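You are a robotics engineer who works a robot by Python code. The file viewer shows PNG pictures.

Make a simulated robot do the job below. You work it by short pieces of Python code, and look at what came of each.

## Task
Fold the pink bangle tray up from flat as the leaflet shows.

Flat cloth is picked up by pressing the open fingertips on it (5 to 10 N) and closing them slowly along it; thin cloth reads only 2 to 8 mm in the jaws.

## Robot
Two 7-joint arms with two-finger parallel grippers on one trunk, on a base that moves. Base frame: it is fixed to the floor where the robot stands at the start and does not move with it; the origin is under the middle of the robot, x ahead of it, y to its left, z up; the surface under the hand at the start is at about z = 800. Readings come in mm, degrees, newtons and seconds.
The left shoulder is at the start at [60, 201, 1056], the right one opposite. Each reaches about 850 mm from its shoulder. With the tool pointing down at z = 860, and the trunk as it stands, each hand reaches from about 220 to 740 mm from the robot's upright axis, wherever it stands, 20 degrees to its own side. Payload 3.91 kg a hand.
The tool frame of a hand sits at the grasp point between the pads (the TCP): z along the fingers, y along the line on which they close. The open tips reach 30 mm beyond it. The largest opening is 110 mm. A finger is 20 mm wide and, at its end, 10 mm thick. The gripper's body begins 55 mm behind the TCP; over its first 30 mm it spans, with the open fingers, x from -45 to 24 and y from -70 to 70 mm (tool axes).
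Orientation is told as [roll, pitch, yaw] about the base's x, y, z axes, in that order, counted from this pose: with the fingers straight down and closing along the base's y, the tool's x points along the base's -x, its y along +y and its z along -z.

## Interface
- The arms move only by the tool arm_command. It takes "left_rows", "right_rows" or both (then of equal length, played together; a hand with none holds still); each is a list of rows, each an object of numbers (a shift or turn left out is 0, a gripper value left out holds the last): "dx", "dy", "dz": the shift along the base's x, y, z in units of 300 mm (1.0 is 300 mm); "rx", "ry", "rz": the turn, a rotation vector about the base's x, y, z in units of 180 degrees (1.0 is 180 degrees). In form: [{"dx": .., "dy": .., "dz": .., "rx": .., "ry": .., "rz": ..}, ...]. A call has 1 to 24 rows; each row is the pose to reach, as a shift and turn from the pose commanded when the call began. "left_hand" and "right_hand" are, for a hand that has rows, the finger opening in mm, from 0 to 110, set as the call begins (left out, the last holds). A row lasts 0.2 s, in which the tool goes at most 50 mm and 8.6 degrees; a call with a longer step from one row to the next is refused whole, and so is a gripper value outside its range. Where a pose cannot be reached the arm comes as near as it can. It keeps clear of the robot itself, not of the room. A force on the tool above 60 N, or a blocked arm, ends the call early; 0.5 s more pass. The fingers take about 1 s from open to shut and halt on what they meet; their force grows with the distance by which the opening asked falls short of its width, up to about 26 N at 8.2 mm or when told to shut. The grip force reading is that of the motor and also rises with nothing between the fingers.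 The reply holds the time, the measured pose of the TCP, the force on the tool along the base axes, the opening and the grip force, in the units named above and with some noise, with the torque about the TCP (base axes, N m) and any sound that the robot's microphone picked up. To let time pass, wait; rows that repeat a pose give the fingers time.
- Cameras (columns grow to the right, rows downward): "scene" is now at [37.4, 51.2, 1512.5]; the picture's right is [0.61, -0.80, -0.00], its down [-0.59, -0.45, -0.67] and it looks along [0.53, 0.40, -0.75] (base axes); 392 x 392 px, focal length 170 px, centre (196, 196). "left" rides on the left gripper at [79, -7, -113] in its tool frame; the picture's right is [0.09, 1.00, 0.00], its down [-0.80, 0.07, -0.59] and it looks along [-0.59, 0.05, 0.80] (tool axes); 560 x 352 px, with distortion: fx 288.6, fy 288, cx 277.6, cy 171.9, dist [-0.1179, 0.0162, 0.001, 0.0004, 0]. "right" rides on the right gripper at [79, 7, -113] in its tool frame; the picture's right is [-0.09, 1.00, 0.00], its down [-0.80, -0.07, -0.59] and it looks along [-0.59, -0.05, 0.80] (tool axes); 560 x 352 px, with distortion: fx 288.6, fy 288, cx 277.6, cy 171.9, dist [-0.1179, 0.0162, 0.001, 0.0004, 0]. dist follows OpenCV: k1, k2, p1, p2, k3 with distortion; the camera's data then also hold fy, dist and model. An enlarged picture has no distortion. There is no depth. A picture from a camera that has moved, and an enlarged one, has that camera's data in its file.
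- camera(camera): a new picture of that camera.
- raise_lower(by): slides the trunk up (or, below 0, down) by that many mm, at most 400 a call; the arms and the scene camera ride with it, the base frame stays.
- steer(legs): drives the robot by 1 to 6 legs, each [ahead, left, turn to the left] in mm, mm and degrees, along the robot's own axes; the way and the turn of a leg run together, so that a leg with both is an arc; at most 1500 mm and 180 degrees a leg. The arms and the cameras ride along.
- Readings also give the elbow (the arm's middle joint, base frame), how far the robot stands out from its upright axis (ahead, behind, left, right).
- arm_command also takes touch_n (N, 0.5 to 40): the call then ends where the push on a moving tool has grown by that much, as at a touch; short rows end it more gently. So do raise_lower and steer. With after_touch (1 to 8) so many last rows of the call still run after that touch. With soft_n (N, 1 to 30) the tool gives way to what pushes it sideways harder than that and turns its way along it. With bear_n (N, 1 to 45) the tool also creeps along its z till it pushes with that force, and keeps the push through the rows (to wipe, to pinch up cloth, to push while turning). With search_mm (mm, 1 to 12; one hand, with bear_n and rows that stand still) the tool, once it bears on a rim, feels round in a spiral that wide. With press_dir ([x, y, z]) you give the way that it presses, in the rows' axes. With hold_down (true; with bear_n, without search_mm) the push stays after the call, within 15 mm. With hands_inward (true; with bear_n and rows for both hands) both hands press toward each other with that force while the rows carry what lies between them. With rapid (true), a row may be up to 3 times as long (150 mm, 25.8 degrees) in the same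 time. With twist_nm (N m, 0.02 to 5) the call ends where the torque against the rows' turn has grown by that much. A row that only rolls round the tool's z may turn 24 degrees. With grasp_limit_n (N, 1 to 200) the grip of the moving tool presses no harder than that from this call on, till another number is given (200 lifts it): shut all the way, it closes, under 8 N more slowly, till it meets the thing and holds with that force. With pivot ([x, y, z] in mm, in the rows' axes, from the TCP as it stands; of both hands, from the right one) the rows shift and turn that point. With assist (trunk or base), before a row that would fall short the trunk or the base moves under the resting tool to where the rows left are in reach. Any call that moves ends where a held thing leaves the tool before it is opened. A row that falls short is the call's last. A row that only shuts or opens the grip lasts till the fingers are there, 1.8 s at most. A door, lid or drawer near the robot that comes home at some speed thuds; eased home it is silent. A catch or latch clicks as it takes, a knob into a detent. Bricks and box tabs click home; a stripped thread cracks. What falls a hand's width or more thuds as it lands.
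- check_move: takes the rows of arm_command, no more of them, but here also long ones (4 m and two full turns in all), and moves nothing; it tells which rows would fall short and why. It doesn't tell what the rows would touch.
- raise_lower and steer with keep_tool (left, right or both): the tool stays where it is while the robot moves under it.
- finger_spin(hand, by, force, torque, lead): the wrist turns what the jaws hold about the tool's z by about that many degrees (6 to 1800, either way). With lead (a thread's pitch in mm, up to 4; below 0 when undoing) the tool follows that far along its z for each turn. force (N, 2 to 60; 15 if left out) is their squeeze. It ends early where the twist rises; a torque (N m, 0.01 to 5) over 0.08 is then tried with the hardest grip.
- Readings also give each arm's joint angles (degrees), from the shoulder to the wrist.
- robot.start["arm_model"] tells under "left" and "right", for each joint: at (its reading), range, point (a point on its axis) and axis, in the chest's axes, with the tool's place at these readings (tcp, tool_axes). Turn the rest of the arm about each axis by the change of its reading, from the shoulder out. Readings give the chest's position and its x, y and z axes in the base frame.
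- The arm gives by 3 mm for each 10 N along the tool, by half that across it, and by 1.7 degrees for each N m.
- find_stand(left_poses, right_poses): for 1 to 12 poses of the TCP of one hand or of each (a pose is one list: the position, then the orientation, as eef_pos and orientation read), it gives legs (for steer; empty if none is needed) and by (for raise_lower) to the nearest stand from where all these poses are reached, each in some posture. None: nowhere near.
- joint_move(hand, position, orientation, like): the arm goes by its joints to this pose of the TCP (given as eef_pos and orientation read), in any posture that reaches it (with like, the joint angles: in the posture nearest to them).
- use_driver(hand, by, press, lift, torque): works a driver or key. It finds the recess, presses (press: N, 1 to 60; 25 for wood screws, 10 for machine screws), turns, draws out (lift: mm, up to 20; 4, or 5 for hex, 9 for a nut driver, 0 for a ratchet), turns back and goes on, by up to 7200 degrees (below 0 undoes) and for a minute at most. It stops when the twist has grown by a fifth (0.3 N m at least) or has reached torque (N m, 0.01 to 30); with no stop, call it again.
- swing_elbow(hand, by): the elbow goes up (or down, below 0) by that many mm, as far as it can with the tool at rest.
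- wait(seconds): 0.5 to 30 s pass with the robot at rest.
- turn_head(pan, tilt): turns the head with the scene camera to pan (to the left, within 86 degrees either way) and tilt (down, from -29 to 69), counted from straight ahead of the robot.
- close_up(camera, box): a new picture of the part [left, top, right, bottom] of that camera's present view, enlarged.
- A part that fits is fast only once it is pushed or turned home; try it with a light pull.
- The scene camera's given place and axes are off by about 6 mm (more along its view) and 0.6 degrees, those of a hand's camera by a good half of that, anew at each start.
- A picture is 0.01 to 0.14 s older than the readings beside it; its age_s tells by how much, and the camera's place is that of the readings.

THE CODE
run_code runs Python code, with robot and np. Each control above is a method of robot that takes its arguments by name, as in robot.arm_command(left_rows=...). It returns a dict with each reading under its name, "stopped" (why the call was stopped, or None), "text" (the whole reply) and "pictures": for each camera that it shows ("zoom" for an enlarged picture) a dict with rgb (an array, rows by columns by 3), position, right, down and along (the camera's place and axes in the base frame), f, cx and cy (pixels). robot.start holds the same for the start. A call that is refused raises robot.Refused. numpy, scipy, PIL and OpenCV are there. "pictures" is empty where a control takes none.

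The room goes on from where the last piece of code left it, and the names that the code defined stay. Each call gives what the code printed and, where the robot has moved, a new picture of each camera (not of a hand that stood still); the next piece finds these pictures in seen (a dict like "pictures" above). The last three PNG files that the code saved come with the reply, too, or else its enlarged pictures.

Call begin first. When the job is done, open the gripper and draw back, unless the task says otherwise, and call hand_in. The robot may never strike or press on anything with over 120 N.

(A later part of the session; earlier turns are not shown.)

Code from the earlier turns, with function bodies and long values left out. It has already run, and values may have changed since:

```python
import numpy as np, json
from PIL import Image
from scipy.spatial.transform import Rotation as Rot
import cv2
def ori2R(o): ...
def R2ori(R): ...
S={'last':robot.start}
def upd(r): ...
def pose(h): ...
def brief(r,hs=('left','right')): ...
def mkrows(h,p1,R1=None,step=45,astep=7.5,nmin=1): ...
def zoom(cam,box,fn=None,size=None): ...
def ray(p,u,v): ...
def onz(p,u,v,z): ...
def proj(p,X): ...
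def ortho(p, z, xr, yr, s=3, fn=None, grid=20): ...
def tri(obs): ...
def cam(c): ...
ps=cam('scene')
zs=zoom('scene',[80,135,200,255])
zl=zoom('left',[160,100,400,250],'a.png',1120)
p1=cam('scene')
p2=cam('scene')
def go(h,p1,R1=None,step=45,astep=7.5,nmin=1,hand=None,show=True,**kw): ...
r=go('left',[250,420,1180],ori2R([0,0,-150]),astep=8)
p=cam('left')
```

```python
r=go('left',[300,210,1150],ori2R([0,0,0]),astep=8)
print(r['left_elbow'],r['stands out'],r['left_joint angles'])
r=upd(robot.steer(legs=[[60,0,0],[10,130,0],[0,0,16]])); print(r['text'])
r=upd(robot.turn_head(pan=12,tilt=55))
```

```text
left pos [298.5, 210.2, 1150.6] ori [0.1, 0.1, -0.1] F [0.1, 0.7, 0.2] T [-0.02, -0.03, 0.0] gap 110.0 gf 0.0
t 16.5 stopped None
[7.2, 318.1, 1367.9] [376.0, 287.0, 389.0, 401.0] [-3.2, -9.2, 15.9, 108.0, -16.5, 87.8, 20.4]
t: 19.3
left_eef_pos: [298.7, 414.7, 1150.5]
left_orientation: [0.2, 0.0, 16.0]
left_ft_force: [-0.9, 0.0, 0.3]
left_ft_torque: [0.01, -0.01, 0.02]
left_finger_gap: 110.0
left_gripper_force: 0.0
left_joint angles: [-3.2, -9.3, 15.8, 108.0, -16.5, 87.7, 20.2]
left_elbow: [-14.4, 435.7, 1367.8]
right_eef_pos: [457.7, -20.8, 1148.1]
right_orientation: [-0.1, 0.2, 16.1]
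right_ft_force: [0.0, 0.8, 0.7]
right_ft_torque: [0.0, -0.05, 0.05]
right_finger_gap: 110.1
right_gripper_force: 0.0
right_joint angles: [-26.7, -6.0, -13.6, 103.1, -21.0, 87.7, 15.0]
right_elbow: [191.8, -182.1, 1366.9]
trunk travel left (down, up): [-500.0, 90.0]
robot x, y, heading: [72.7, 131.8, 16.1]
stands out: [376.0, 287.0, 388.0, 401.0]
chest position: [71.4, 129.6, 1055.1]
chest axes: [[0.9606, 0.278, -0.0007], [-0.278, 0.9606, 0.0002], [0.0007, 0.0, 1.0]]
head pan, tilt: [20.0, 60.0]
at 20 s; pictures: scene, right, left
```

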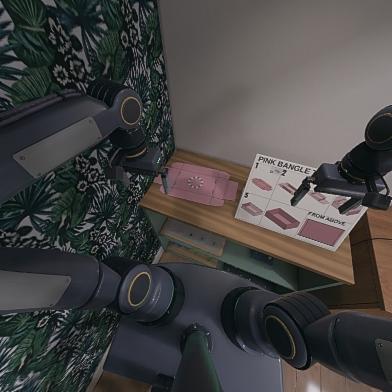

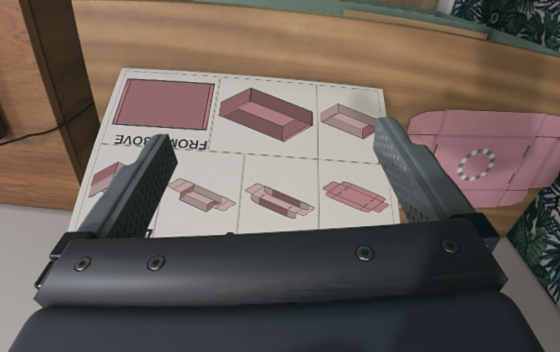

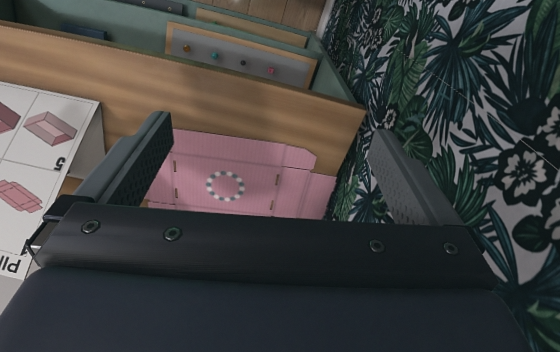

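```python
zoom('right',[210,70,400,190],'c.png',1120)
im=Image.open('c.png').rotate(180); im.save('c.png')
r=go('left',[535,405,1050],ori2R([0,0,11.5]))
print(r['left_elbow'],r['stands out'],r['left_joint angles'])
pA=cam('left'); Image.fromarray(pA['rgb']).resize((1120,704),Image.LANCZOS).save('a.png')
ortho(pA,802,[440,800],[160,680],2.2,'b.png',grid=20);
```

```text
left pos [538.2, 404.0, 1047.7] ori [-0.2, 0.1, 11.3] F [-0.7, 0.6, 0.2] T [-0.02, -0.03, 0.0] gap 110.0 gf 0.2
t 22.7 stopped None
[236.6, 462.1, 1323.5] [575.0, 287.0, 351.0, 402.0] [-6.4, 35.0, 14.5, 77.5, -27.7, 76.9, 22.4]
at 23 s; pictures: scene, left, c.png, a.png, b.png
```

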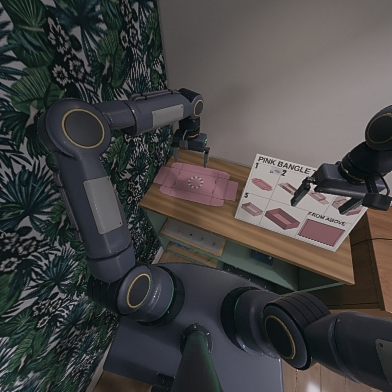

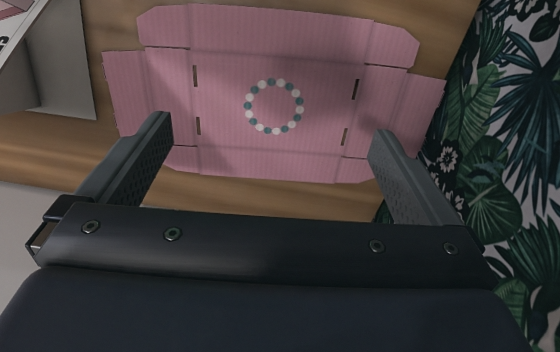

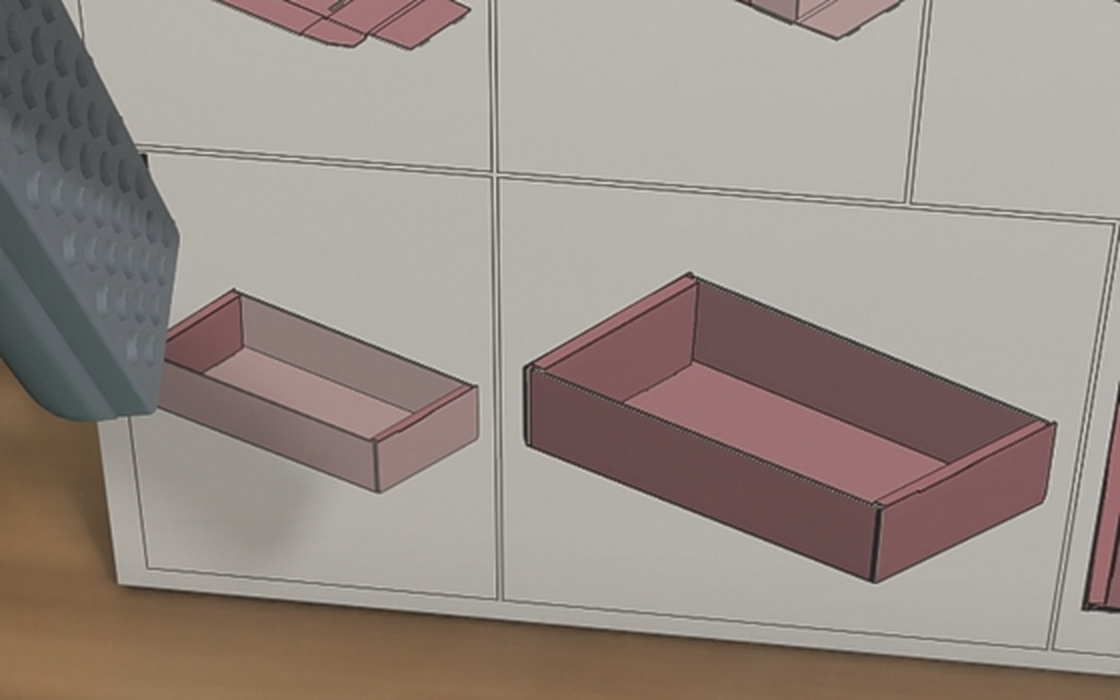

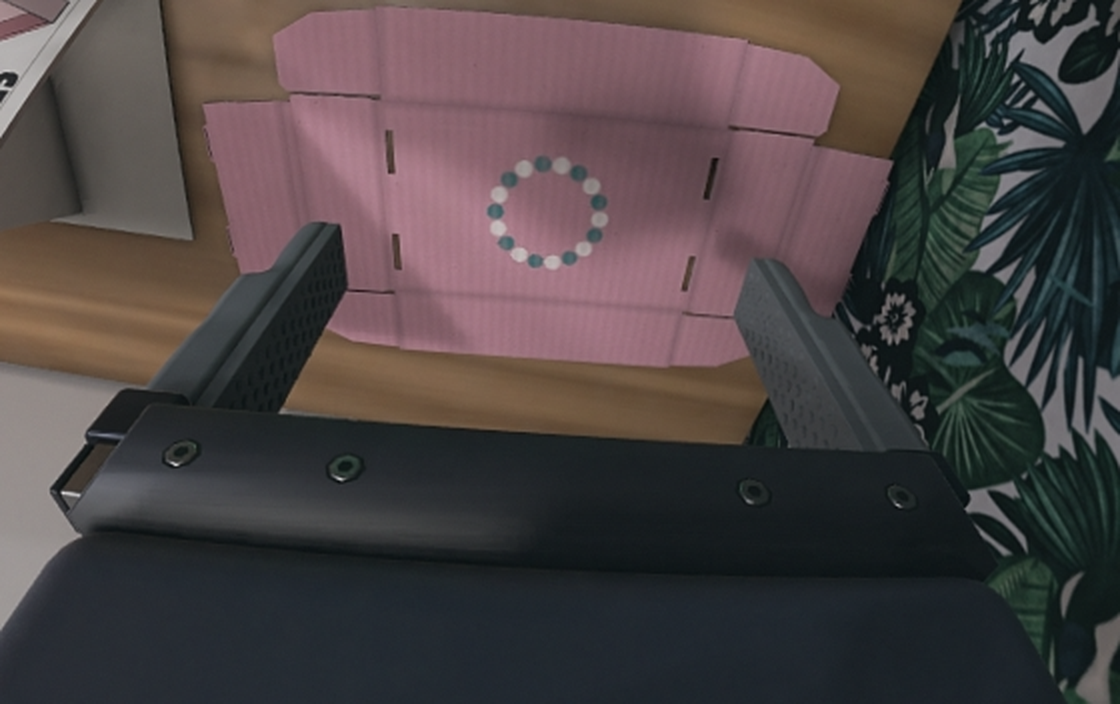

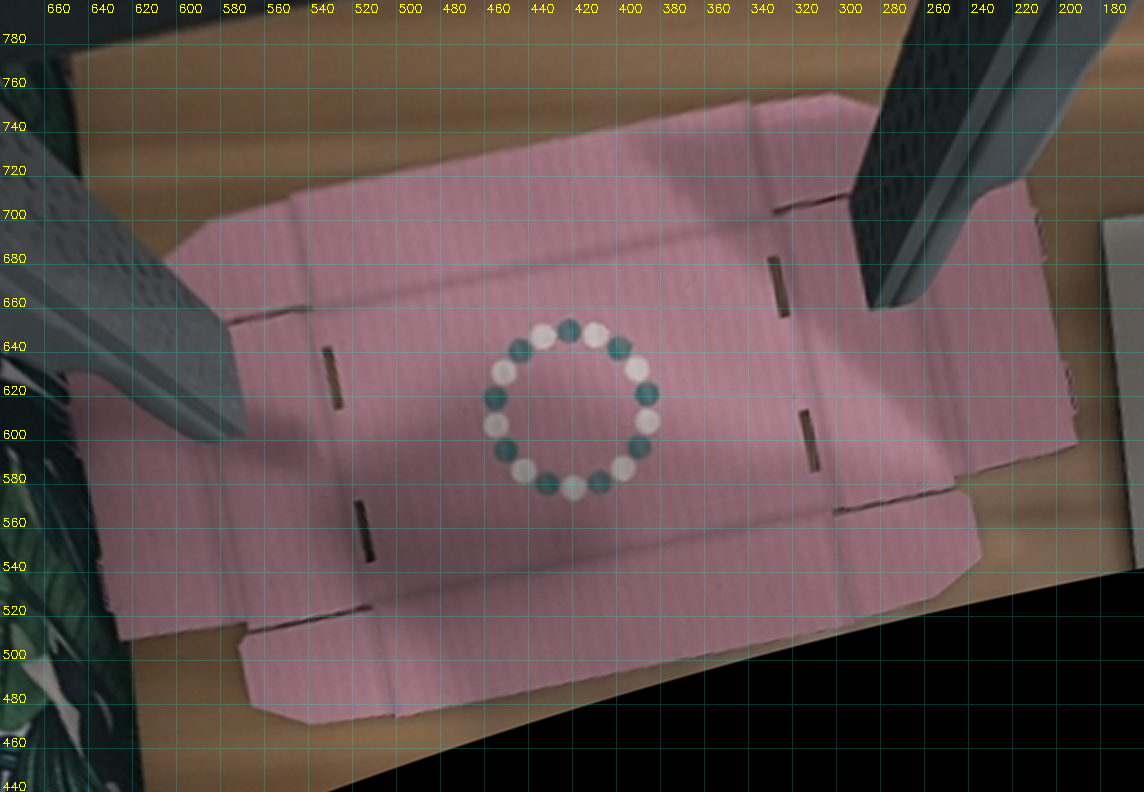

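```python
r=go('left',[430,400,870],ori2R([0,0,11.5]),hand=0)
r=upd(robot.wait(seconds=0.5)); brief(r,('left',))
pB=cam('left'); Image.fromarray(pB['rgb']).resize((1120,704),Image.LANCZOS).save('a.png')
r=go('left',[430,400,845],ori2R([0,0,11.5]),touch_n=3)
r=go('left',[430,400,815],ori2R([0,0,11.5]),step=1.5,touch_n=2)
print(r['text'])
r=upd(robot.wait(seconds=0.5)); brief(r,('left',))
```

```text
left pos [426.5, 399.4, 870.8] ori [-0.1, -0.1, 11.7] F [-0.6, 0.2, -0.5] T [0.03, 0.0, -0.02] gap 0.2 gf 20.6
t 24.9 stopped None
left pos [426.5, 399.2, 870.6] ori [-0.1, -0.1, 11.7] F [-0.5, -0.2, -0.3] T [0.02, 0.0, -0.01] gap 0.2 gf 20.5
t 25.4 stopped None
left pos [431.9, 400.6, 845.1] ori [0.0, 0.1, 11.3] F [-0.3, -0.7, 0.8] T [0.01, -0.01, 0.0] gap 0.2 gf 20.6
t 26.9 stopped None
left pos [430.3, 401.5, 831.0] ori [0.0, 0.1, 11.3] F [0.5, -1.0, 0.7] T [0.0, 0.01, 0.03] gap 0.2 gf 20.6
t 30.2 stopped stopped in row 14 (left hand): the force on the tool changed by as much as was asked; the commanded pose now lies on the row's line, as far along as the tool got
t: 30.2
left_eef_pos: [430.3, 401.5, 831.0]
left_orientation: [0.0, 0.1, 11.3]
left_ft_force: [0.5, -1.0, 0.7]
left_ft_torque: [0.0, 0.01, 0.03]
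left_finger_gap: 0.2
left_gripper_force: 20.6
left_joint angles: [-1.5, 42.3, 4.0, 112.5, -42.7, 34.7, 37.2]
left_elbow: [268.4, 483.8, 1294.0]
right_eef_pos: [457.9, -21.1, 1147.9]
right_orientation: [0.0, 0.2, 16.1]
right_ft_force: [-0.3, -1.0, -0.9]
right_ft_torque: [-0.02, 0.0, 0.01]
right_finger_gap: 110.1
right_gripper_force: 0.1
right_joint angles: [-26.7, -6.1, -13.6, 103.2, -21.0, 87.7, 15.0]
right_elbow: [189.8, -180.8, 1364.3]
left joints allow a turn about the tool's z of: [230.0, -220.0]
trunk travel left (down, up): [-500.0, 90.0]
robot x, y, heading: [72.7, 131.8, 16.1]
stands out: [478.0, 287.0, 348.0, 402.0]
chest position: [71.7, 129.1, 1055.8]
chest axes: [[0.9608, 0.2771, -0.0015], [-0.2771, 0.9608, 0.0002], [0.0015, 0.0002, 1.0]]
head pan, tilt: [12.1, 55.0]
stopped in row 14 (left hand): the force on the tool changed by as much as was asked; the commanded pose now lies on the row's line, as far along as the tool got
left pos [429.9, 402.6, 829.7] ori [0.0, 0.2, 11.2] F [-0.6, -0.1, 0.0] T [0.01, -0.02, -0.01] gap 0.2 gf 20.0
t 30.7 stopped None
at 31 s; pictures: scene, left, a.png
```

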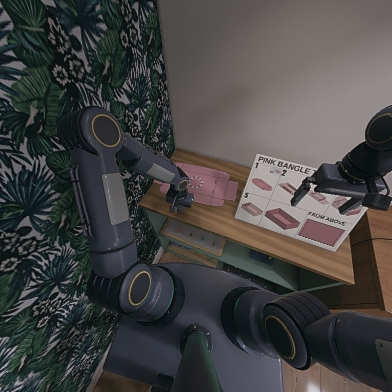

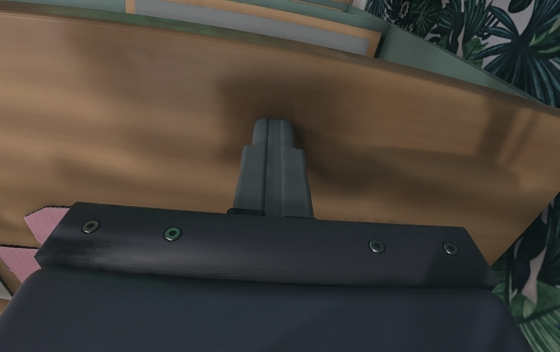

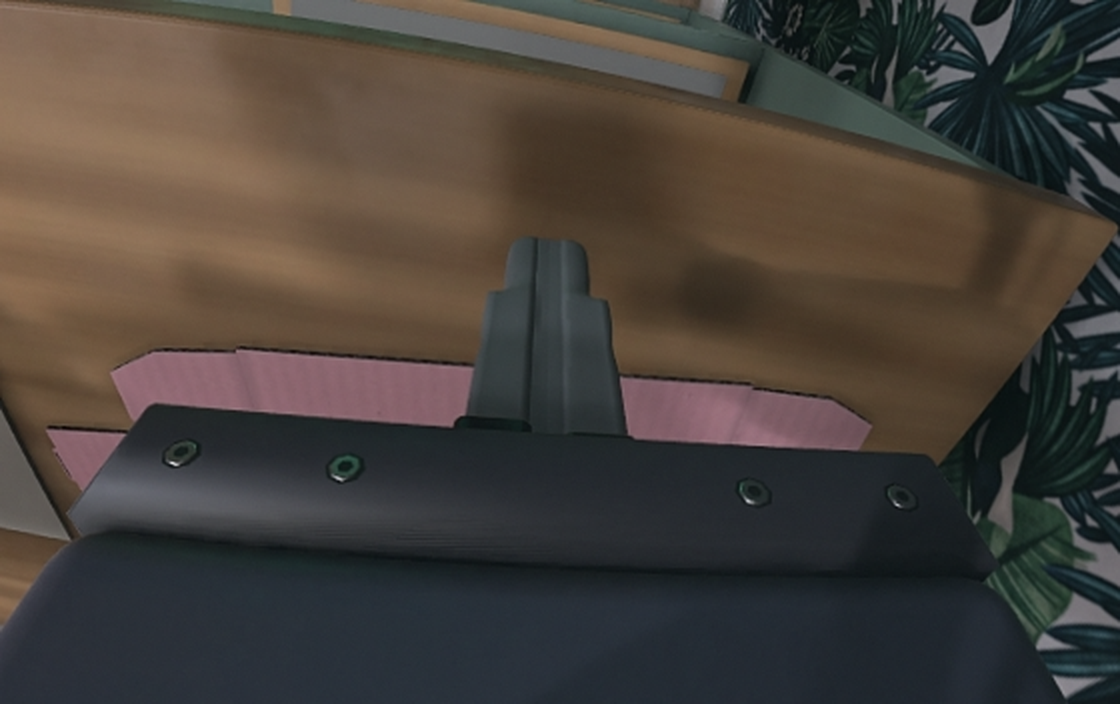

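```python
def rel(h,d=(0,0,0),rv=(0,0,0),n=1,hold=0,hand=None,**kw):
    d=np.array(d,float); rv=np.array(rv,float)
    rows=[dict(zip(['dx','dy','dz','rx','ry','rz'],map(float,list(d*i/n/300)+list(rv*i/n/180)))) for i in range(1,n+1)]
    rows+= [rows[-1]]*hold
    a={h+'_rows':rows}
    if hand is not None: a[h+'_hand']=hand
    return upd(robot.arm_command(**a,**kw))
for i in range(5):
    r=rel('left',(0,0,-0.8),hold=3); brief(r,('left',))
    if r['left_ft_force'][2]>7: break
r=rel('left',(0,0,25),n=2); brief(r,('left',))
```

```text
left pos [429.9, 402.6, 829.7] ori [0.1, 0.2, 11.4] F [-0.3, -0.8, 1.0] T [-0.02, -0.03, 0.0] gap 0.2 gf 20.6
t 31.6 stopped None
left pos [429.6, 400.7, 830.5] ori [0.1, 0.2, 11.4] F [-1.1, -0.1, 4.4] T [0.01, 0.01, 0.03] gap 0.2 gf 19.9
t 32.5 stopped None
left pos [429.6, 400.7, 830.5] ori [0.1, 0.2, 11.4] F [-1.6, 0.0, 5.3] T [0.01, -0.01, 0.01] gap 0.2 gf 20.4
t 33.4 stopped None
left pos [429.6, 400.7, 830.5] ori [0.2, 0.1, 11.4] F [-1.0, 0.3, 6.9] T [0.01, -0.05, 0.0] gap 0.2 gf 20.2
t 34.3 stopped None
left pos [429.6, 400.7, 830.5] ori [0.2, 0.1, 11.4] F [-2.0, 1.1, 9.7] T [0.02, -0.01, 0.0] gap 0.2 gf 20.2
t 35.2 stopped None
left pos [429.7, 401.7, 850.5] ori [0.0, 0.1, 11.2] F [-0.2, 0.8, 1.1] T [-0.01, 0.0, 0.01] gap 0.2 gf 20.3
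t 36.0 stopped None
at 36 s; pictures: scene, left
```

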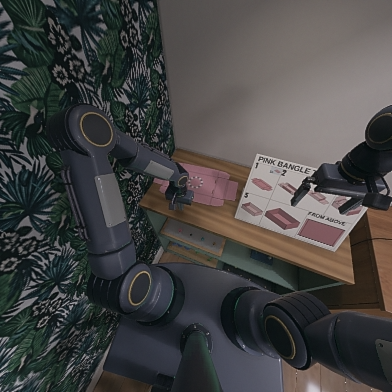

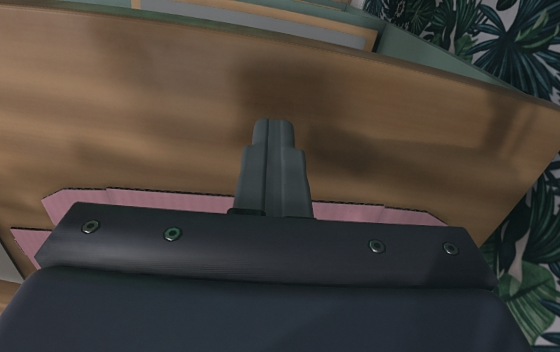

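```python
def Rt(yaw=0,pitch=0,roll=0):
    # yaw about base z of (pitch about y, roll about x)
    return ori2R([roll,pitch,yaw])
rows=mkrows('left',[450,400,850],Rt(11.5,-45))
print(robot.check_move(left_rows=rows)['text'])
r=go('left',[450,400,850],Rt(11.5,-45),hand=110)
print(r['left_elbow'],r['stands out'],r['left_joint angles'])
robot.wait(seconds=0.5)
pC=cam('left'); Image.fromarray(pC['rgb']).resize((1120,704),Image.LANCZOS).save('a.png')
```

```text
every row is in reach
left pos [449.6, 400.3, 850.5] ori [-0.3, -44.8, 12.0] F [-0.1, 1.3, 0.0] T [0.01, -0.01, -0.01] gap 110.1 gf 0.1
t 38.7 stopped None
[307.7, 181.0, 1244.2] [472.0, 287.0, 297.0, 403.0] [-56.1, 72.8, -60.5, 136.2, -22.3, -49.7, 52.5]
at 39 s; pictures: scene, left, a.png
```

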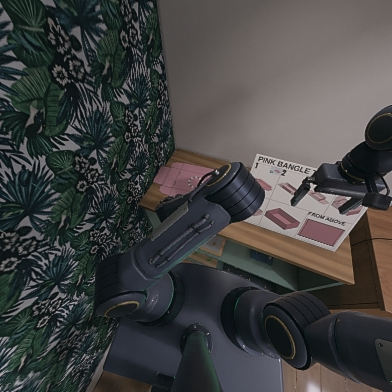

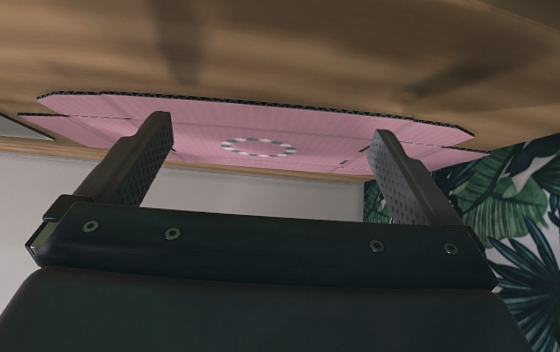

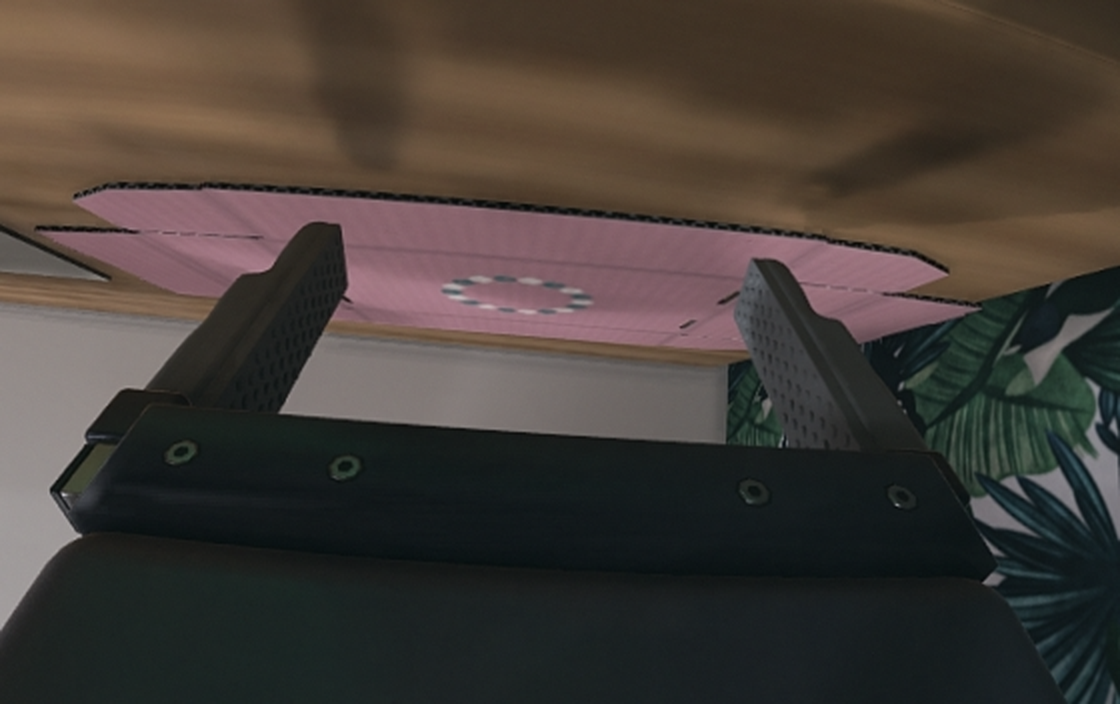

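```python
z1=zoom('left',[215,70,335,145],'a.png',1120)
print(z1['f'],z1['position'])
r=go('left',[430,400,900],Rt(11.5,0))
print(r['left_elbow'],r['stands out'],r['left_joint angles'])
c=robot.check_move(left_rows=mkrows('left',[500,400,850],Rt(11.5,0)))
print(c)
```

```text
1305.4 [319.1 365.3 875.7]
left pos [429.8, 399.8, 898.9] ori [0.2, -0.1, 11.5] F [0.0, 0.7, 0.1] T [0.0, 0.0, 0.02] gap 110.1 gf 0.1
t 41.2 stopped None
[223.1, 479.1, 1327.2] [476.0, 287.0, 361.0, 402.0] [-2.2, 32.6, 8.2, 112.3, -36.0, 44.7, 32.8]
{'stopped': None, 'text': 'every row is in reach', 'every row is in reach': '', 'pictures': {}}
at 41 s; pictures: scene, left, a.png
```

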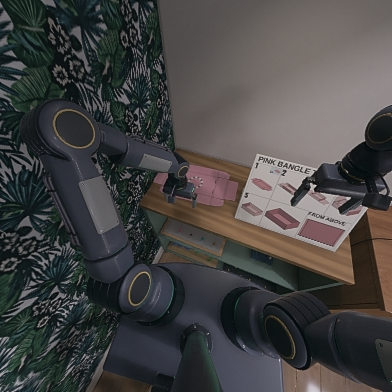

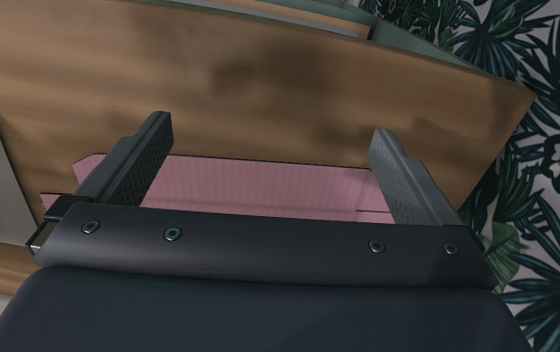

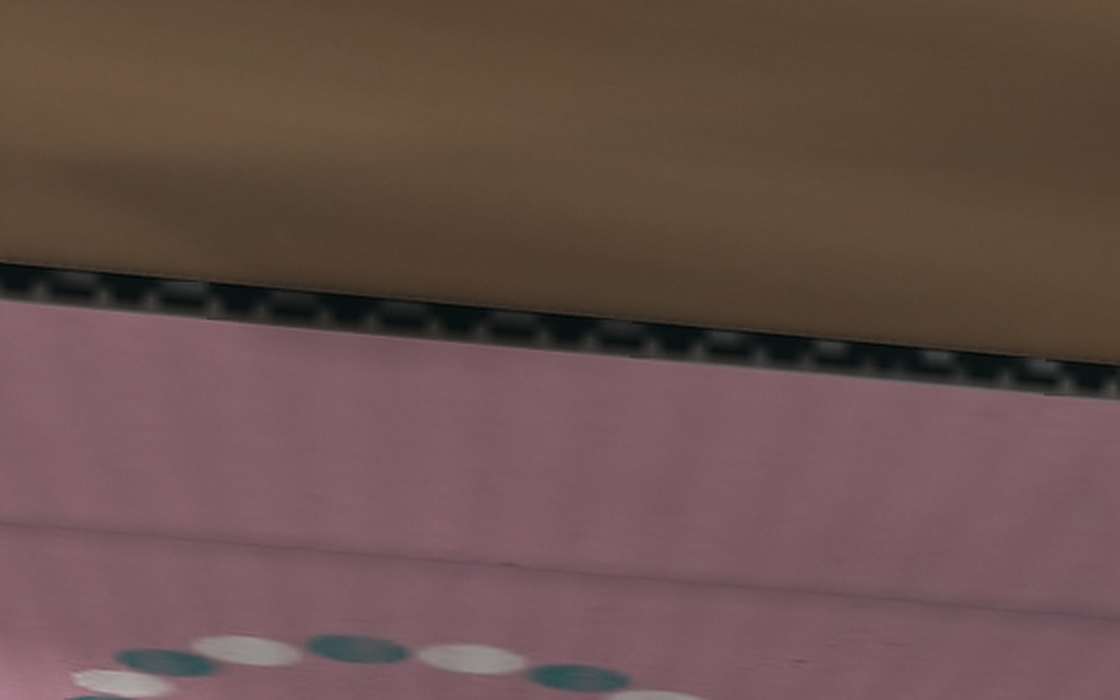

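```python
def frame(cx,cy,yaw):
    c,s=np.cos(np.radians(yaw)),np.sin(np.radians(yaw))
    T=np.eye(4); T[:3,:3]=[[c,-s,0],[s,c,0],[0,0,1]]; T[:3,3]=[cx,cy,800]; return T
def W(T,P):
    P=np.array(P,float); return P@T[:3,:3].T+T[:3,3]
def Winv(T,P):
    return (np.array(P,float)-T[:3,3])@T[:3,:3]
def orthoT(p,T,z,xr,yr,s=3,fn=None,grid=10):
    q=dict(p); q['position']=Winv(T,p['position'])
    for k in('right','down','along'): q[k]=np.array(p[k])@T[:3,:3]
    return ortho(q,z,xr,yr,s,fn,grid)
r=go('left',[520,395,1040],Rt(11.5,0),hand=0)
robot.wait(seconds=0.5)
pD=cam('left')
TB=frame(614.1,420.6,11.65)
z1=zoom('left',[90,20,290,200]); z2=zoom('left',[270,20,470,200])
orthoT(z1,TB,3,[-135,135],[-240,0],4,'a.png')
orthoT(z2,TB,3,[-135,135],[0,240],4,'b.png');
```

```text
left pos [520.0, 395.4, 1040.2] ori [-0.4, -0.1, 11.6] F [-0.2, 0.4, 0.1] T [0.03, -0.01, 0.01] gap 0.0 gf 20.4
t 42.5 stopped None
at 43 s; pictures: scene, left, a.png, b.png
```

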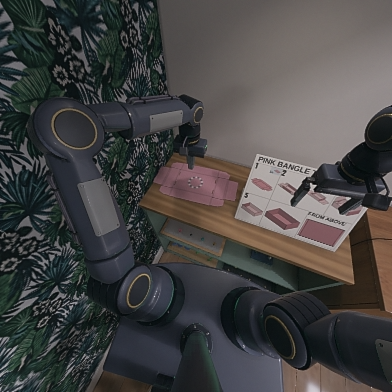

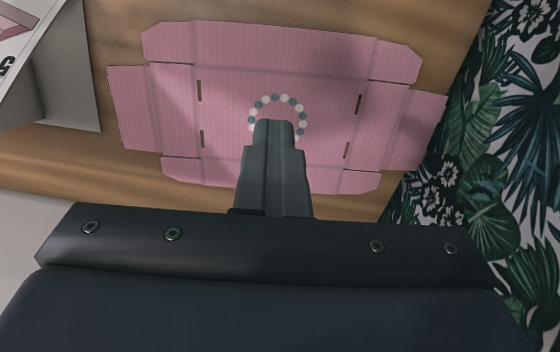

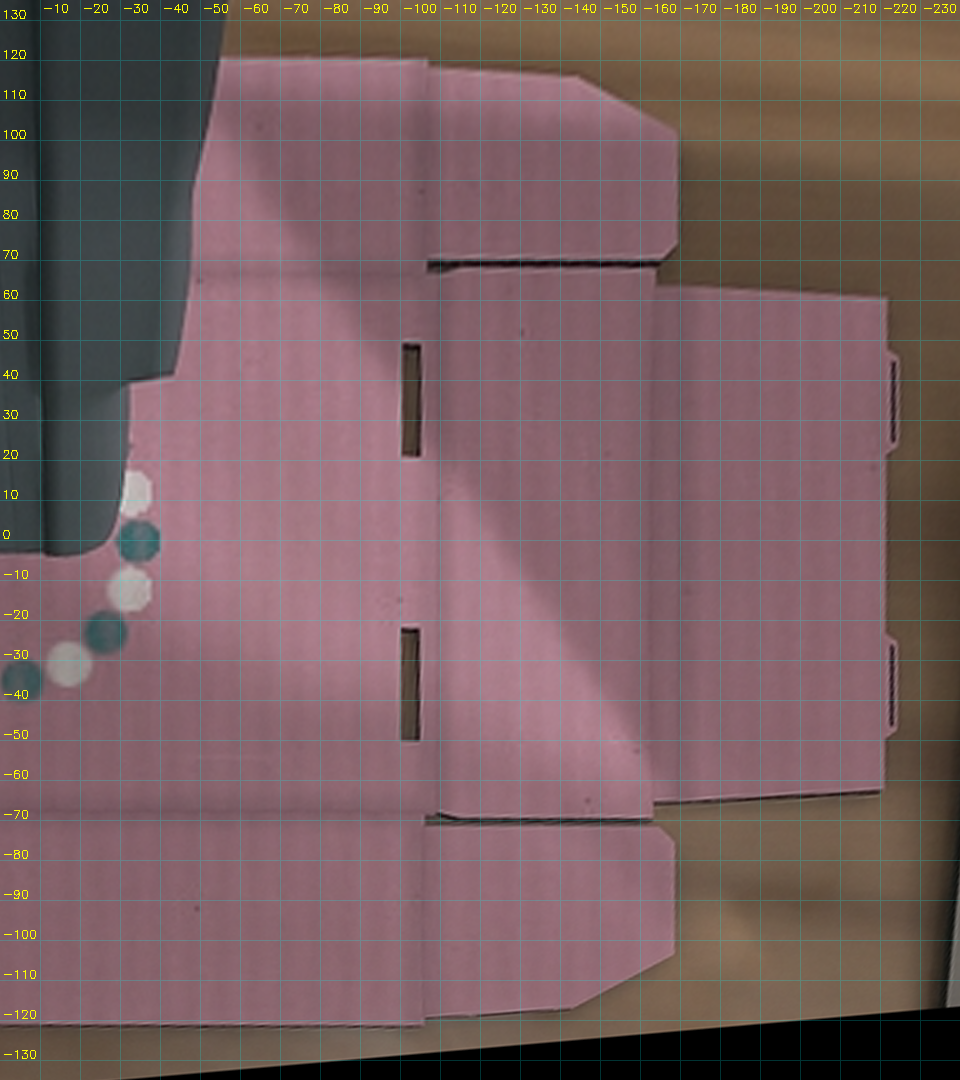

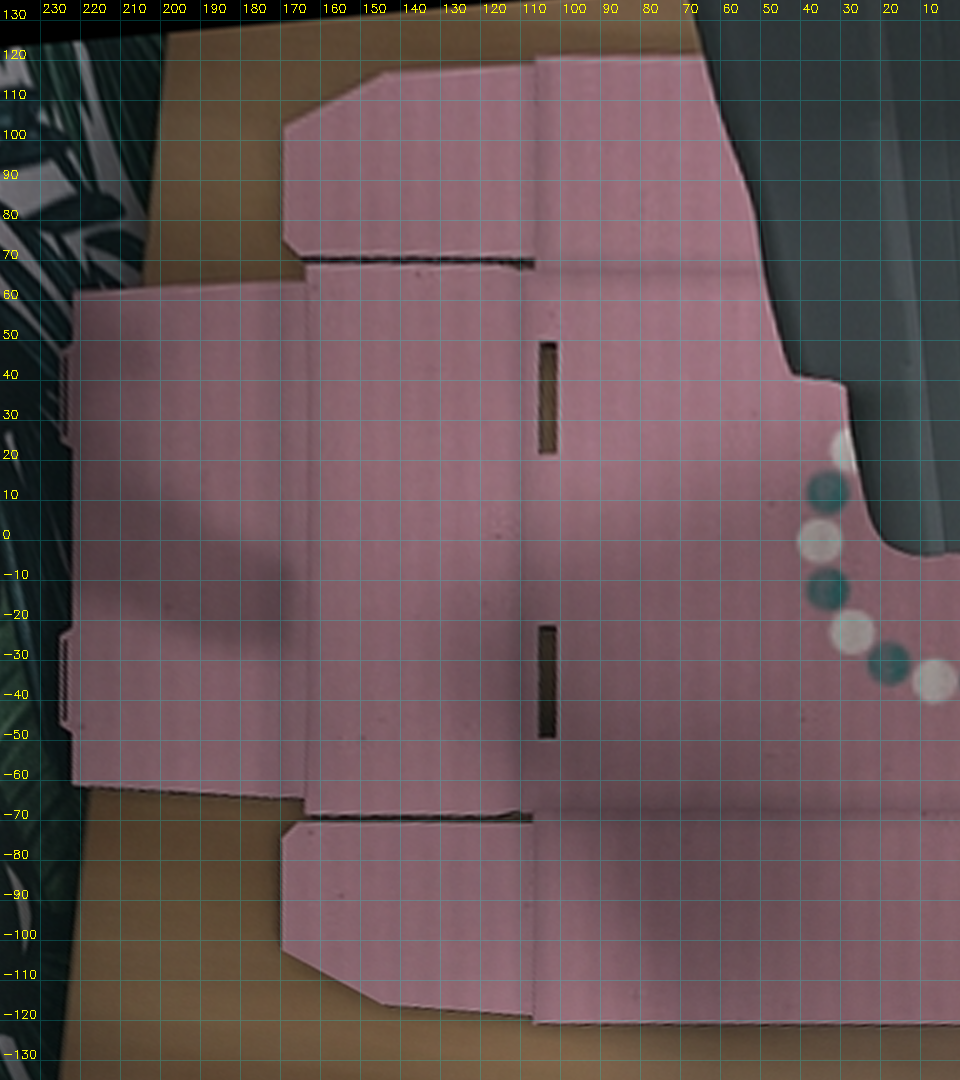

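```python
CMD={h:list(pose(h)) for h in('left','right')}
def sync(h,w=1.0):
    p,R=pose(h); F=np.array(S['last'][h+'_ft_force'])
    if np.linalg.norm(F)>2.5:
        z=R[:,2]; fz=F@z; p=p-(0.3*fz*z+0.15*(F-fz*z))
    CMD[h][0]=CMD[h][0]+w*(p-CMD[h][0])
    rv=Rot.from_matrix(R@CMD[h][1].T).as_rotvec()
    CMD[h][1]=Rot.from_rotvec(w*rv).as_matrix()@CMD[h][1]
def interp(a,b,step=45,astep=7.5,nmin=1):
    d=np.array(b[0],float)-a[0]; rv=Rot.from_matrix(b[1]@a[1].T).as_rotvec(degrees=True)
    n=max(nmin,int(np.ceil(np.linalg.norm(d)/step-1e-9)),int(np.ceil(np.linalg.norm(rv)/astep-1e-9)))
    return [(a[0]+d*i/n,Rot.from_rotvec(rv*i/n,degrees=True).as_matrix()@a[1]) for i in range(1,n+1)]
def torows(h,poses):
    p0,Rc=CMD[h]
    return [dict(zip(['dx','dy','dz','rx','ry','rz'],map(float,list((np.array(p)-p0)/300)+list(Rot.from_matrix(R@Rc.T).as_rotvec(degrees=True)/180)))) for p,R in poses]
def extra(r):
    return [l for l in r['text'].split('\n') if not any(l.startswith(k) for k in('t:','left_','right_','trunk travel','robot x','stands out','chest','head pan','left joints','right joints'))]
def play(P,hands=None,show=True,free=True,**kw):
    # P: dict hand-> list of poses
    n=max(len(v) for v in P.values()); P={h:v+[v[-1]]*(n-len(v)) for h,v in P.items()}
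    for i in range(0,n,24):
        a={h+'_rows':torows(h,v[i:i+24]) for h,v in P.items()}
        if hands and i==0:
            for h,g in hands.items(): a[h+'_hand']=g
        r=upd(robot.arm_command(**a,**kw))
        ex=extra(r)
        if ex: print('>>',ex)
        bad=r['stopped'] is not None or any('short' in e for e in ex) or 'bear_n' in kw or 'soft_n' in kw
        for h,v in P.items():
            CMD[h]=[np.array(v[i:i+24][-1][0],float),v[i:i+24][-1][1]]
            if bad: sync(h)
            elif free and np.linalg.norm(r[h+'_ft_force'])<2: sync(h,0.25)
        if r['stopped'] is not None: break
    if show: st(r,P.keys())
    return r
def st(r,hs=('left','right')):
    for h in hs:
        print(h[0].upper(),r[h+'_eef_pos'],r[h+'_orientation'],'F',r[h+'_ft_force'],'T',r[h+'_ft_torque'],'gap',r[h+'_finger_gap'],'err',(np.array(r[h+'_eef_pos'])-CMD[h][0]).round(1),'elb',np.round(r[h+'_elbow']))
def chain(h,wps,step=45,astep=7.5,hold=0):
    out=[];a=(CMD[h][0],CMD[h][1])
    for b in wps:
        b=(np.array(b[0],float),a[1] if b[1] is None else b[1])
        out+=interp(a,b,step,astep); a=b
    return out+[out[-1]]*hold
def mv(h,p,R=None,step=45,astep=7.5,hold=0,hand=None,**kw):
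    return play({h:chain(h,[(p,R)],step,astep,hold)},None if hand is None else {h:hand},**kw)
def chk(P):
    n=max(len(v) for v in P.values()); P={h:v+[v[-1]]*(n-len(v)) for h,v in P.items()}
    return robot.check_move(**{h+'_rows':torows(h,v) for h,v in P.items()})['text']
def tipP(tip,R,off=(0,0,30)):
    return (np.array(tip,float)-R@np.array(off,float),R)
# ---- fold model
def hinge(pt,ax,deg):
    M=np.eye(4); M[:3,:3]=Rot.from_rotvec(np.array(ax,float)*deg,degrees=True).as_matrix(); M[:3,3]=np.array(pt)-M[:3,:3]@np.array(pt,float); return M
A0=dict(wm=0,wp=0,emm=0,emp=0,epm=0,epp=0,nm=0,np=0,sm=0,sp=0,fm=0,fp=0)
def panels(A,z=3.0,hz=1.5):
    A={**A0,**A}; out={}
    def P(pts,M): 
        q=np.array([[x,y,z] for x,y in pts]); return W(M,q)
    I=np.eye(4); sg={'m':-1,'p':1}
    out['floor']=P([(-67.3,-110),(67.3,-110),(67.3,110),(-67.3,110)],I)
    for a,s in sg.items():
        for b,t in sg.items(): out['slot'+a+b]=P([(s*21.5,t*100.5),(s*49.5,t*100.5),(s*49.5,t*105.3),(s*21.5,t*105.3)],I)
        M=hinge([s*67.3,0,hz],[0,-s,0],A['w'+a])
        out['w'+a]=P([(s*67.3,-106.5),(s*121,-106.5),(s*121,106.5),(s*67.3,106.5)],M)
        for b,t in sg.items():
            M2=M@hinge([0,t*106.5,hz],[t,0,0],A['e'+a+b])
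            out['e'+a+b]=P([(s*70.5,t*106.5),(s*70.5,t*165),(s*74.5,t*169.3),(s*102.5,t*169.3),(s*116.3,t*144),(s*118.7,t*106.5)],M2)
    for b,t in sg.items():
        M=hinge([0,t*110,hz],[t,0,0],A['n'+b]); out['n'+b]=P([(-69,t*110),(69,t*110),(69,t*163.5),(-69,t*163.5)],M)
        M=M@hinge([0,t*163.5,hz],[t,0,0],A['s'+b]); out['s'+b]=P([(-65,t*163.5),(65,t*163.5),(64.5,t*170.5),(-64.5,t*170.5)],M)
        M=M@hinge([0,t*170.5,hz],[t,0,0],A['f'+b]); out['f'+b]=P([(-64.5,t*170.5),(64.5,t*170.5),(61.5,t*221.7),(-61.5,t*221.7)],M)
    return out
def overlay(p,T,A,fn=None,scale=2,z=3.0):
    im=cv2.resize(np.ascontiguousarray(p['rgb']),None,fx=scale,fy=scale,interpolation=cv2.INTER_CUBIC)
    for k,q in panels(A,z).items():
        q=W(T,q); q=np.concatenate([np.linspace(q[i],q[(i+1)%len(q)],8) for i in range(len(q))])
        if ((q-p['position'])@np.array(p['along'])).min()<20: continue
        uv=(proj(p,q)+0.5)*scale-0.5
        if np.abs(uv).max()>2e4: continue
        cv2.polylines(im,[np.round(uv*8).astype(np.int32)],True,(0,255,0),1,cv2.LINE_AA,3)
    if fn: Image.fromarray(im).save(fn)
    return im
P=chain('left',[([570,410,980],Rt(-80)),([614.1,420.6,900],Rt(11.65-180))],astep=8)
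print(len(P),chk({'left':P}))
r=play({'left':P},{'left':110}); print(r['left_joint angles'])
```

```text
24 every row is in reach
L [614.9, 419.8, 901.4] [0.3, -0.2, -168.6] F [-0.1, 0.4, 0.3] T [0.01, -0.02, 0.0] gap 110.0 err [ 0.6 -0.6  1. ] elb [ 327.  523. 1184.]
[10.4, 62.7, 39.9, 64.7, -56.5, 75.9, -149.5]
at 49 s; pictures: scene, left
```

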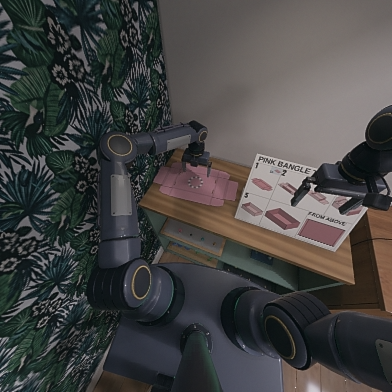

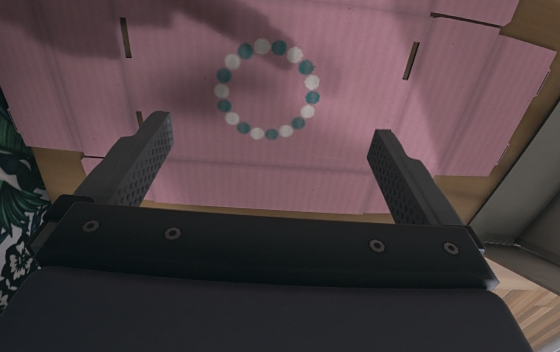

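```python
from scipy import ndimage as ndi
DOT=np.array([[35*np.sin(np.radians(20*i)),35*np.cos(np.radians(20*i))] for i in range(18)]) # i even white, odd teal
SLOT=np.array([[s*35.5,t*102.9] for s in(-1,1) for t in(-1,1)])
def fitpose(p,T,fn=None,rng=15,arng=9,useslots=True,verbose=True):
    s=3; xr=[-90,90]; yr=[-130,130]
    im=orthoT(p,T,3,xr,yr,s,None,0).astype(float); g=cv2.GaussianBlur(im,(0,0),1.5)
    Rr,G,B=g[...,0],g[...,1],g[...,2]; Y=g.mean(2)
    pk=(Rr-G)/(Rr+G+5); pink=pk>0.10
    ref=cv2.GaussianBlur(Y*pink,(0,0),25)/(cv2.GaussianBlur(pink*1.0,(0,0),25)+1e-3)
    thr=np.median(pk[pink])/2
    feats=[]
    lab,n=ndi.label(ndi.binary_opening((pk<thr)&(pk>-0.035)&(Y>1.03*ref),iterations=5))
    lab2,n2=ndi.label(ndi.binary_opening((pk<-0.035)&(Y>0.5*ref),iterations=5))
    for kind,(l,m) in enumerate([(lab,n),(lab2,n2)]):
        for i in range(1,m+1):
            a=(l==i).sum()/s/s
            if 50<a<130:
                yy,xx=np.nonzero(l==i); ev=np.linalg.eigvalsh(np.cov(yy,xx))
                if ev[1]/ev[0]<1.5: feats.append((kind,xr[1]-yy.mean()/s,yr[1]-xx.mean()/s))
    l,m=ndi.label(ndi.binary_opening((Y<0.72*ref)&(B<0.66*ref),iterations=2))
    if useslots:
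      for i in range(1,m+1):
        yy,xx=np.nonzero(l==i); a=len(yy)/s/s
        if 70<a<190:
            ev=np.sqrt(12*np.linalg.eigvalsh(np.cov(yy,xx)))/s
            if 25<ev[1]<31: feats.append((2,xr[1]-yy.mean()/s,yr[1]-xx.mean()/s))
    F=np.array(feats); best=None
    if len(F)<3: print('few features',len(F)); return T
    for flip in (0,1):
        mods=[DOT[flip::2],DOT[1-flip::2],SLOT]
        for a in np.arange(-arng,arng+.1,1.5):
            c,sn=np.cos(np.radians(a)),np.sin(np.radians(a)); Rm=np.array([[c,-sn],[sn,c]])
            for k,x,y in F[:10]:
                for m_ in mods[int(k)]:
                    t=np.array([x,y])-Rm@m_
                    if np.abs(t).max()>rng: continue
                    pr=[]
                    for kk,xx,yy in F:
                        d=np.linalg.norm(mods[int(kk)]@Rm.T+t-[xx,yy],axis=1); j=d.argmin()
                        if d[j]<3.5: pr.append((mods[int(kk)][j],[xx,yy],d[j],kk))
                    sc=sum((2 if q[3]==2 else 1)*(1-q[2]/10) for q in pr)
                    if best is None or sc>best[0]: best=(sc,pr,flip)
    if best is None or len(best[1])<3: print('no fit'); return T
    M=np.array([q[0] for q in best[1]]); O=np.array([q[1] for q in best[1]])
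    Mc,Oc=M-M.mean(0),O-O.mean(0)
    a=np.arctan2((Mc[:,0]*Oc[:,1]-Mc[:,1]*Oc[:,0]).sum(),(Mc*Oc).sum()); Rm=np.array([[np.cos(a),-np.sin(a)],[np.sin(a),np.cos(a)]])
    t=O.mean(0)-Rm@M.mean(0); res=np.sqrt(((M@Rm.T+t-O)**2).sum(1).mean())
    c=W(T,[t[0],t[1],0]); yaw=np.degrees(np.arctan2(T[1,0],T[0,0])+a)
    if verbose: print('fit',c[:2].round(1),round(yaw,2),'n',len(M),'slots',sum(q[3]==2 for q in best[1]),'res',round(res,2),'scale',round(np.sqrt((Oc**2).sum()/(Mc**2).sum()),4),'flip',best[2])
    T2=frame(c[0],c[1],yaw)
    if fn: orthoT(p,T2,3,[-130,130],[-230,230],2.4,fn)
    return T2
pE=cam('left')
for p in (pA,pD,pE): T=fitpose(p,TB)
T=fitpose(zoom('scene',[160,150,230,220]),TB,rng=25)
r=mv('left',[614,420.6,840],Rt(11.65-180))
r=mv('left',[614,420.6,830.5],Rt(11.65-180),step=3,hold=3)
```

```text
fit [613.6 420.2] 11.66 n 17 slots 4 res 0.47 scale 1.0024 flip 0
fit [613.4 420.2] 11.42 n 13 slots 4 res 0.41 scale 1.0002 flip 0
fit [610.5 425.9] 11.5 n 19 slots 2 res 0.58 scale 1.0087 flip 0
fit [619.4 433.2] 12.1 n 21 slots 4 res 0.73 scale 0.9904 flip 0
L [613.9, 419.8, 840.6] [0.5, -0.2, -168.6] F [0.4, 0.2, 0.1] T [0.01, 0.0, -0.01] gap 110.0 err [-0.1 -0.6  0.5] elb [ 338.  524. 1151.]
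L [615.1, 420.0, 832.7] [0.0, -0.1, -168.3] F [-0.5, -0.5, 5.9] T [-0.09, -0.01, 0.21] gap 109.9 err [ 1.1 -0.6  2.2] elb [ 338.  524. 1150.]
at 51 s; pictures: scene, left, 067_zoom.png
```

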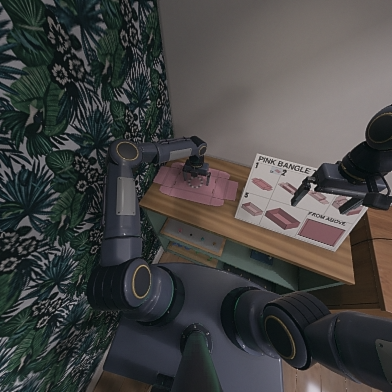

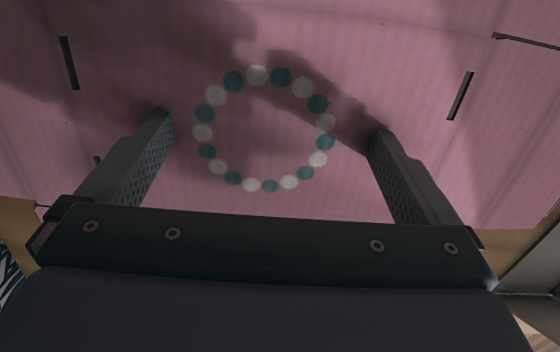

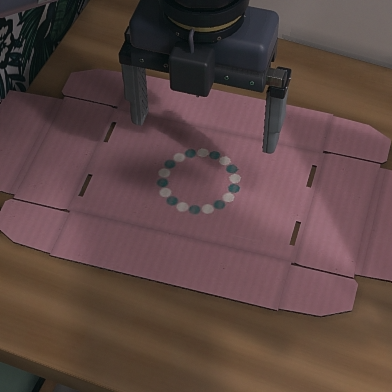

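```python
P=chain('left',[([614,420.6,830],Rt(11.65-180)),([610,421,830],Rt(38-180)),([515,410,830],Rt(60-180))],step=12,astep=4,hold=2)
print(len(P),chk({'left':P}))
r=play({'left':P},free=False)
TB=fitpose(cam('left'),frame(513,412,60))
```

```text
18 every row is in reach
L [514.4, 409.6, 832.4] [0.1, 0.3, -119.9] F [2.1, 0.9, 6.6] T [0.0, -0.03, 0.02] gap 110.0 err [-0.6 -0.4  2.4] elb [ 293.  539. 1217.]
no fit
at 55 s; pictures: scene, left
```

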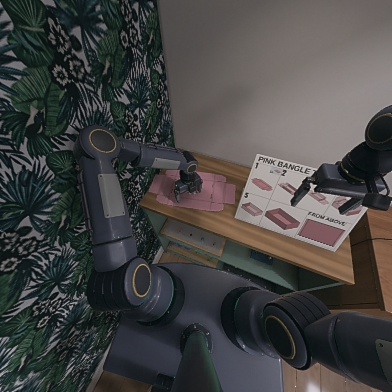

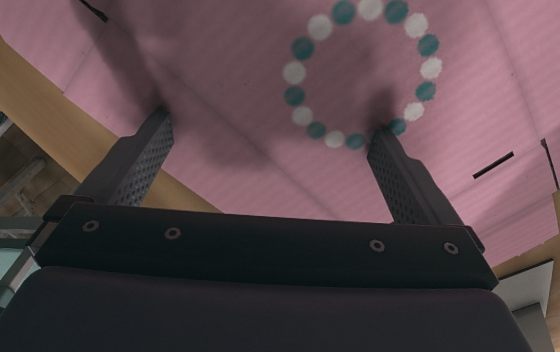

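```python
r=mv('left',[514,410,950],Rt(-120))
robot.wait(seconds=0.5)
pF=cam('left')
ortho(pF,803,[330,760],[140,680],2,'a.png',grid=20)
zs=zoom('scene',[130,140,260,270]); ortho(zs,803,[330,760],[140,680],2,'b.png',grid=20);
```

```text
L [513.4, 410.3, 950.6] [0.0, 0.2, -120.1] F [0.3, 0.0, -0.1] T [0.01, -0.03, 0.02] gap 110.0 err [-0.5  0.2  0.5] elb [ 249.  536. 1269.]
at 57 s; pictures: scene, left, a.png, b.png
```

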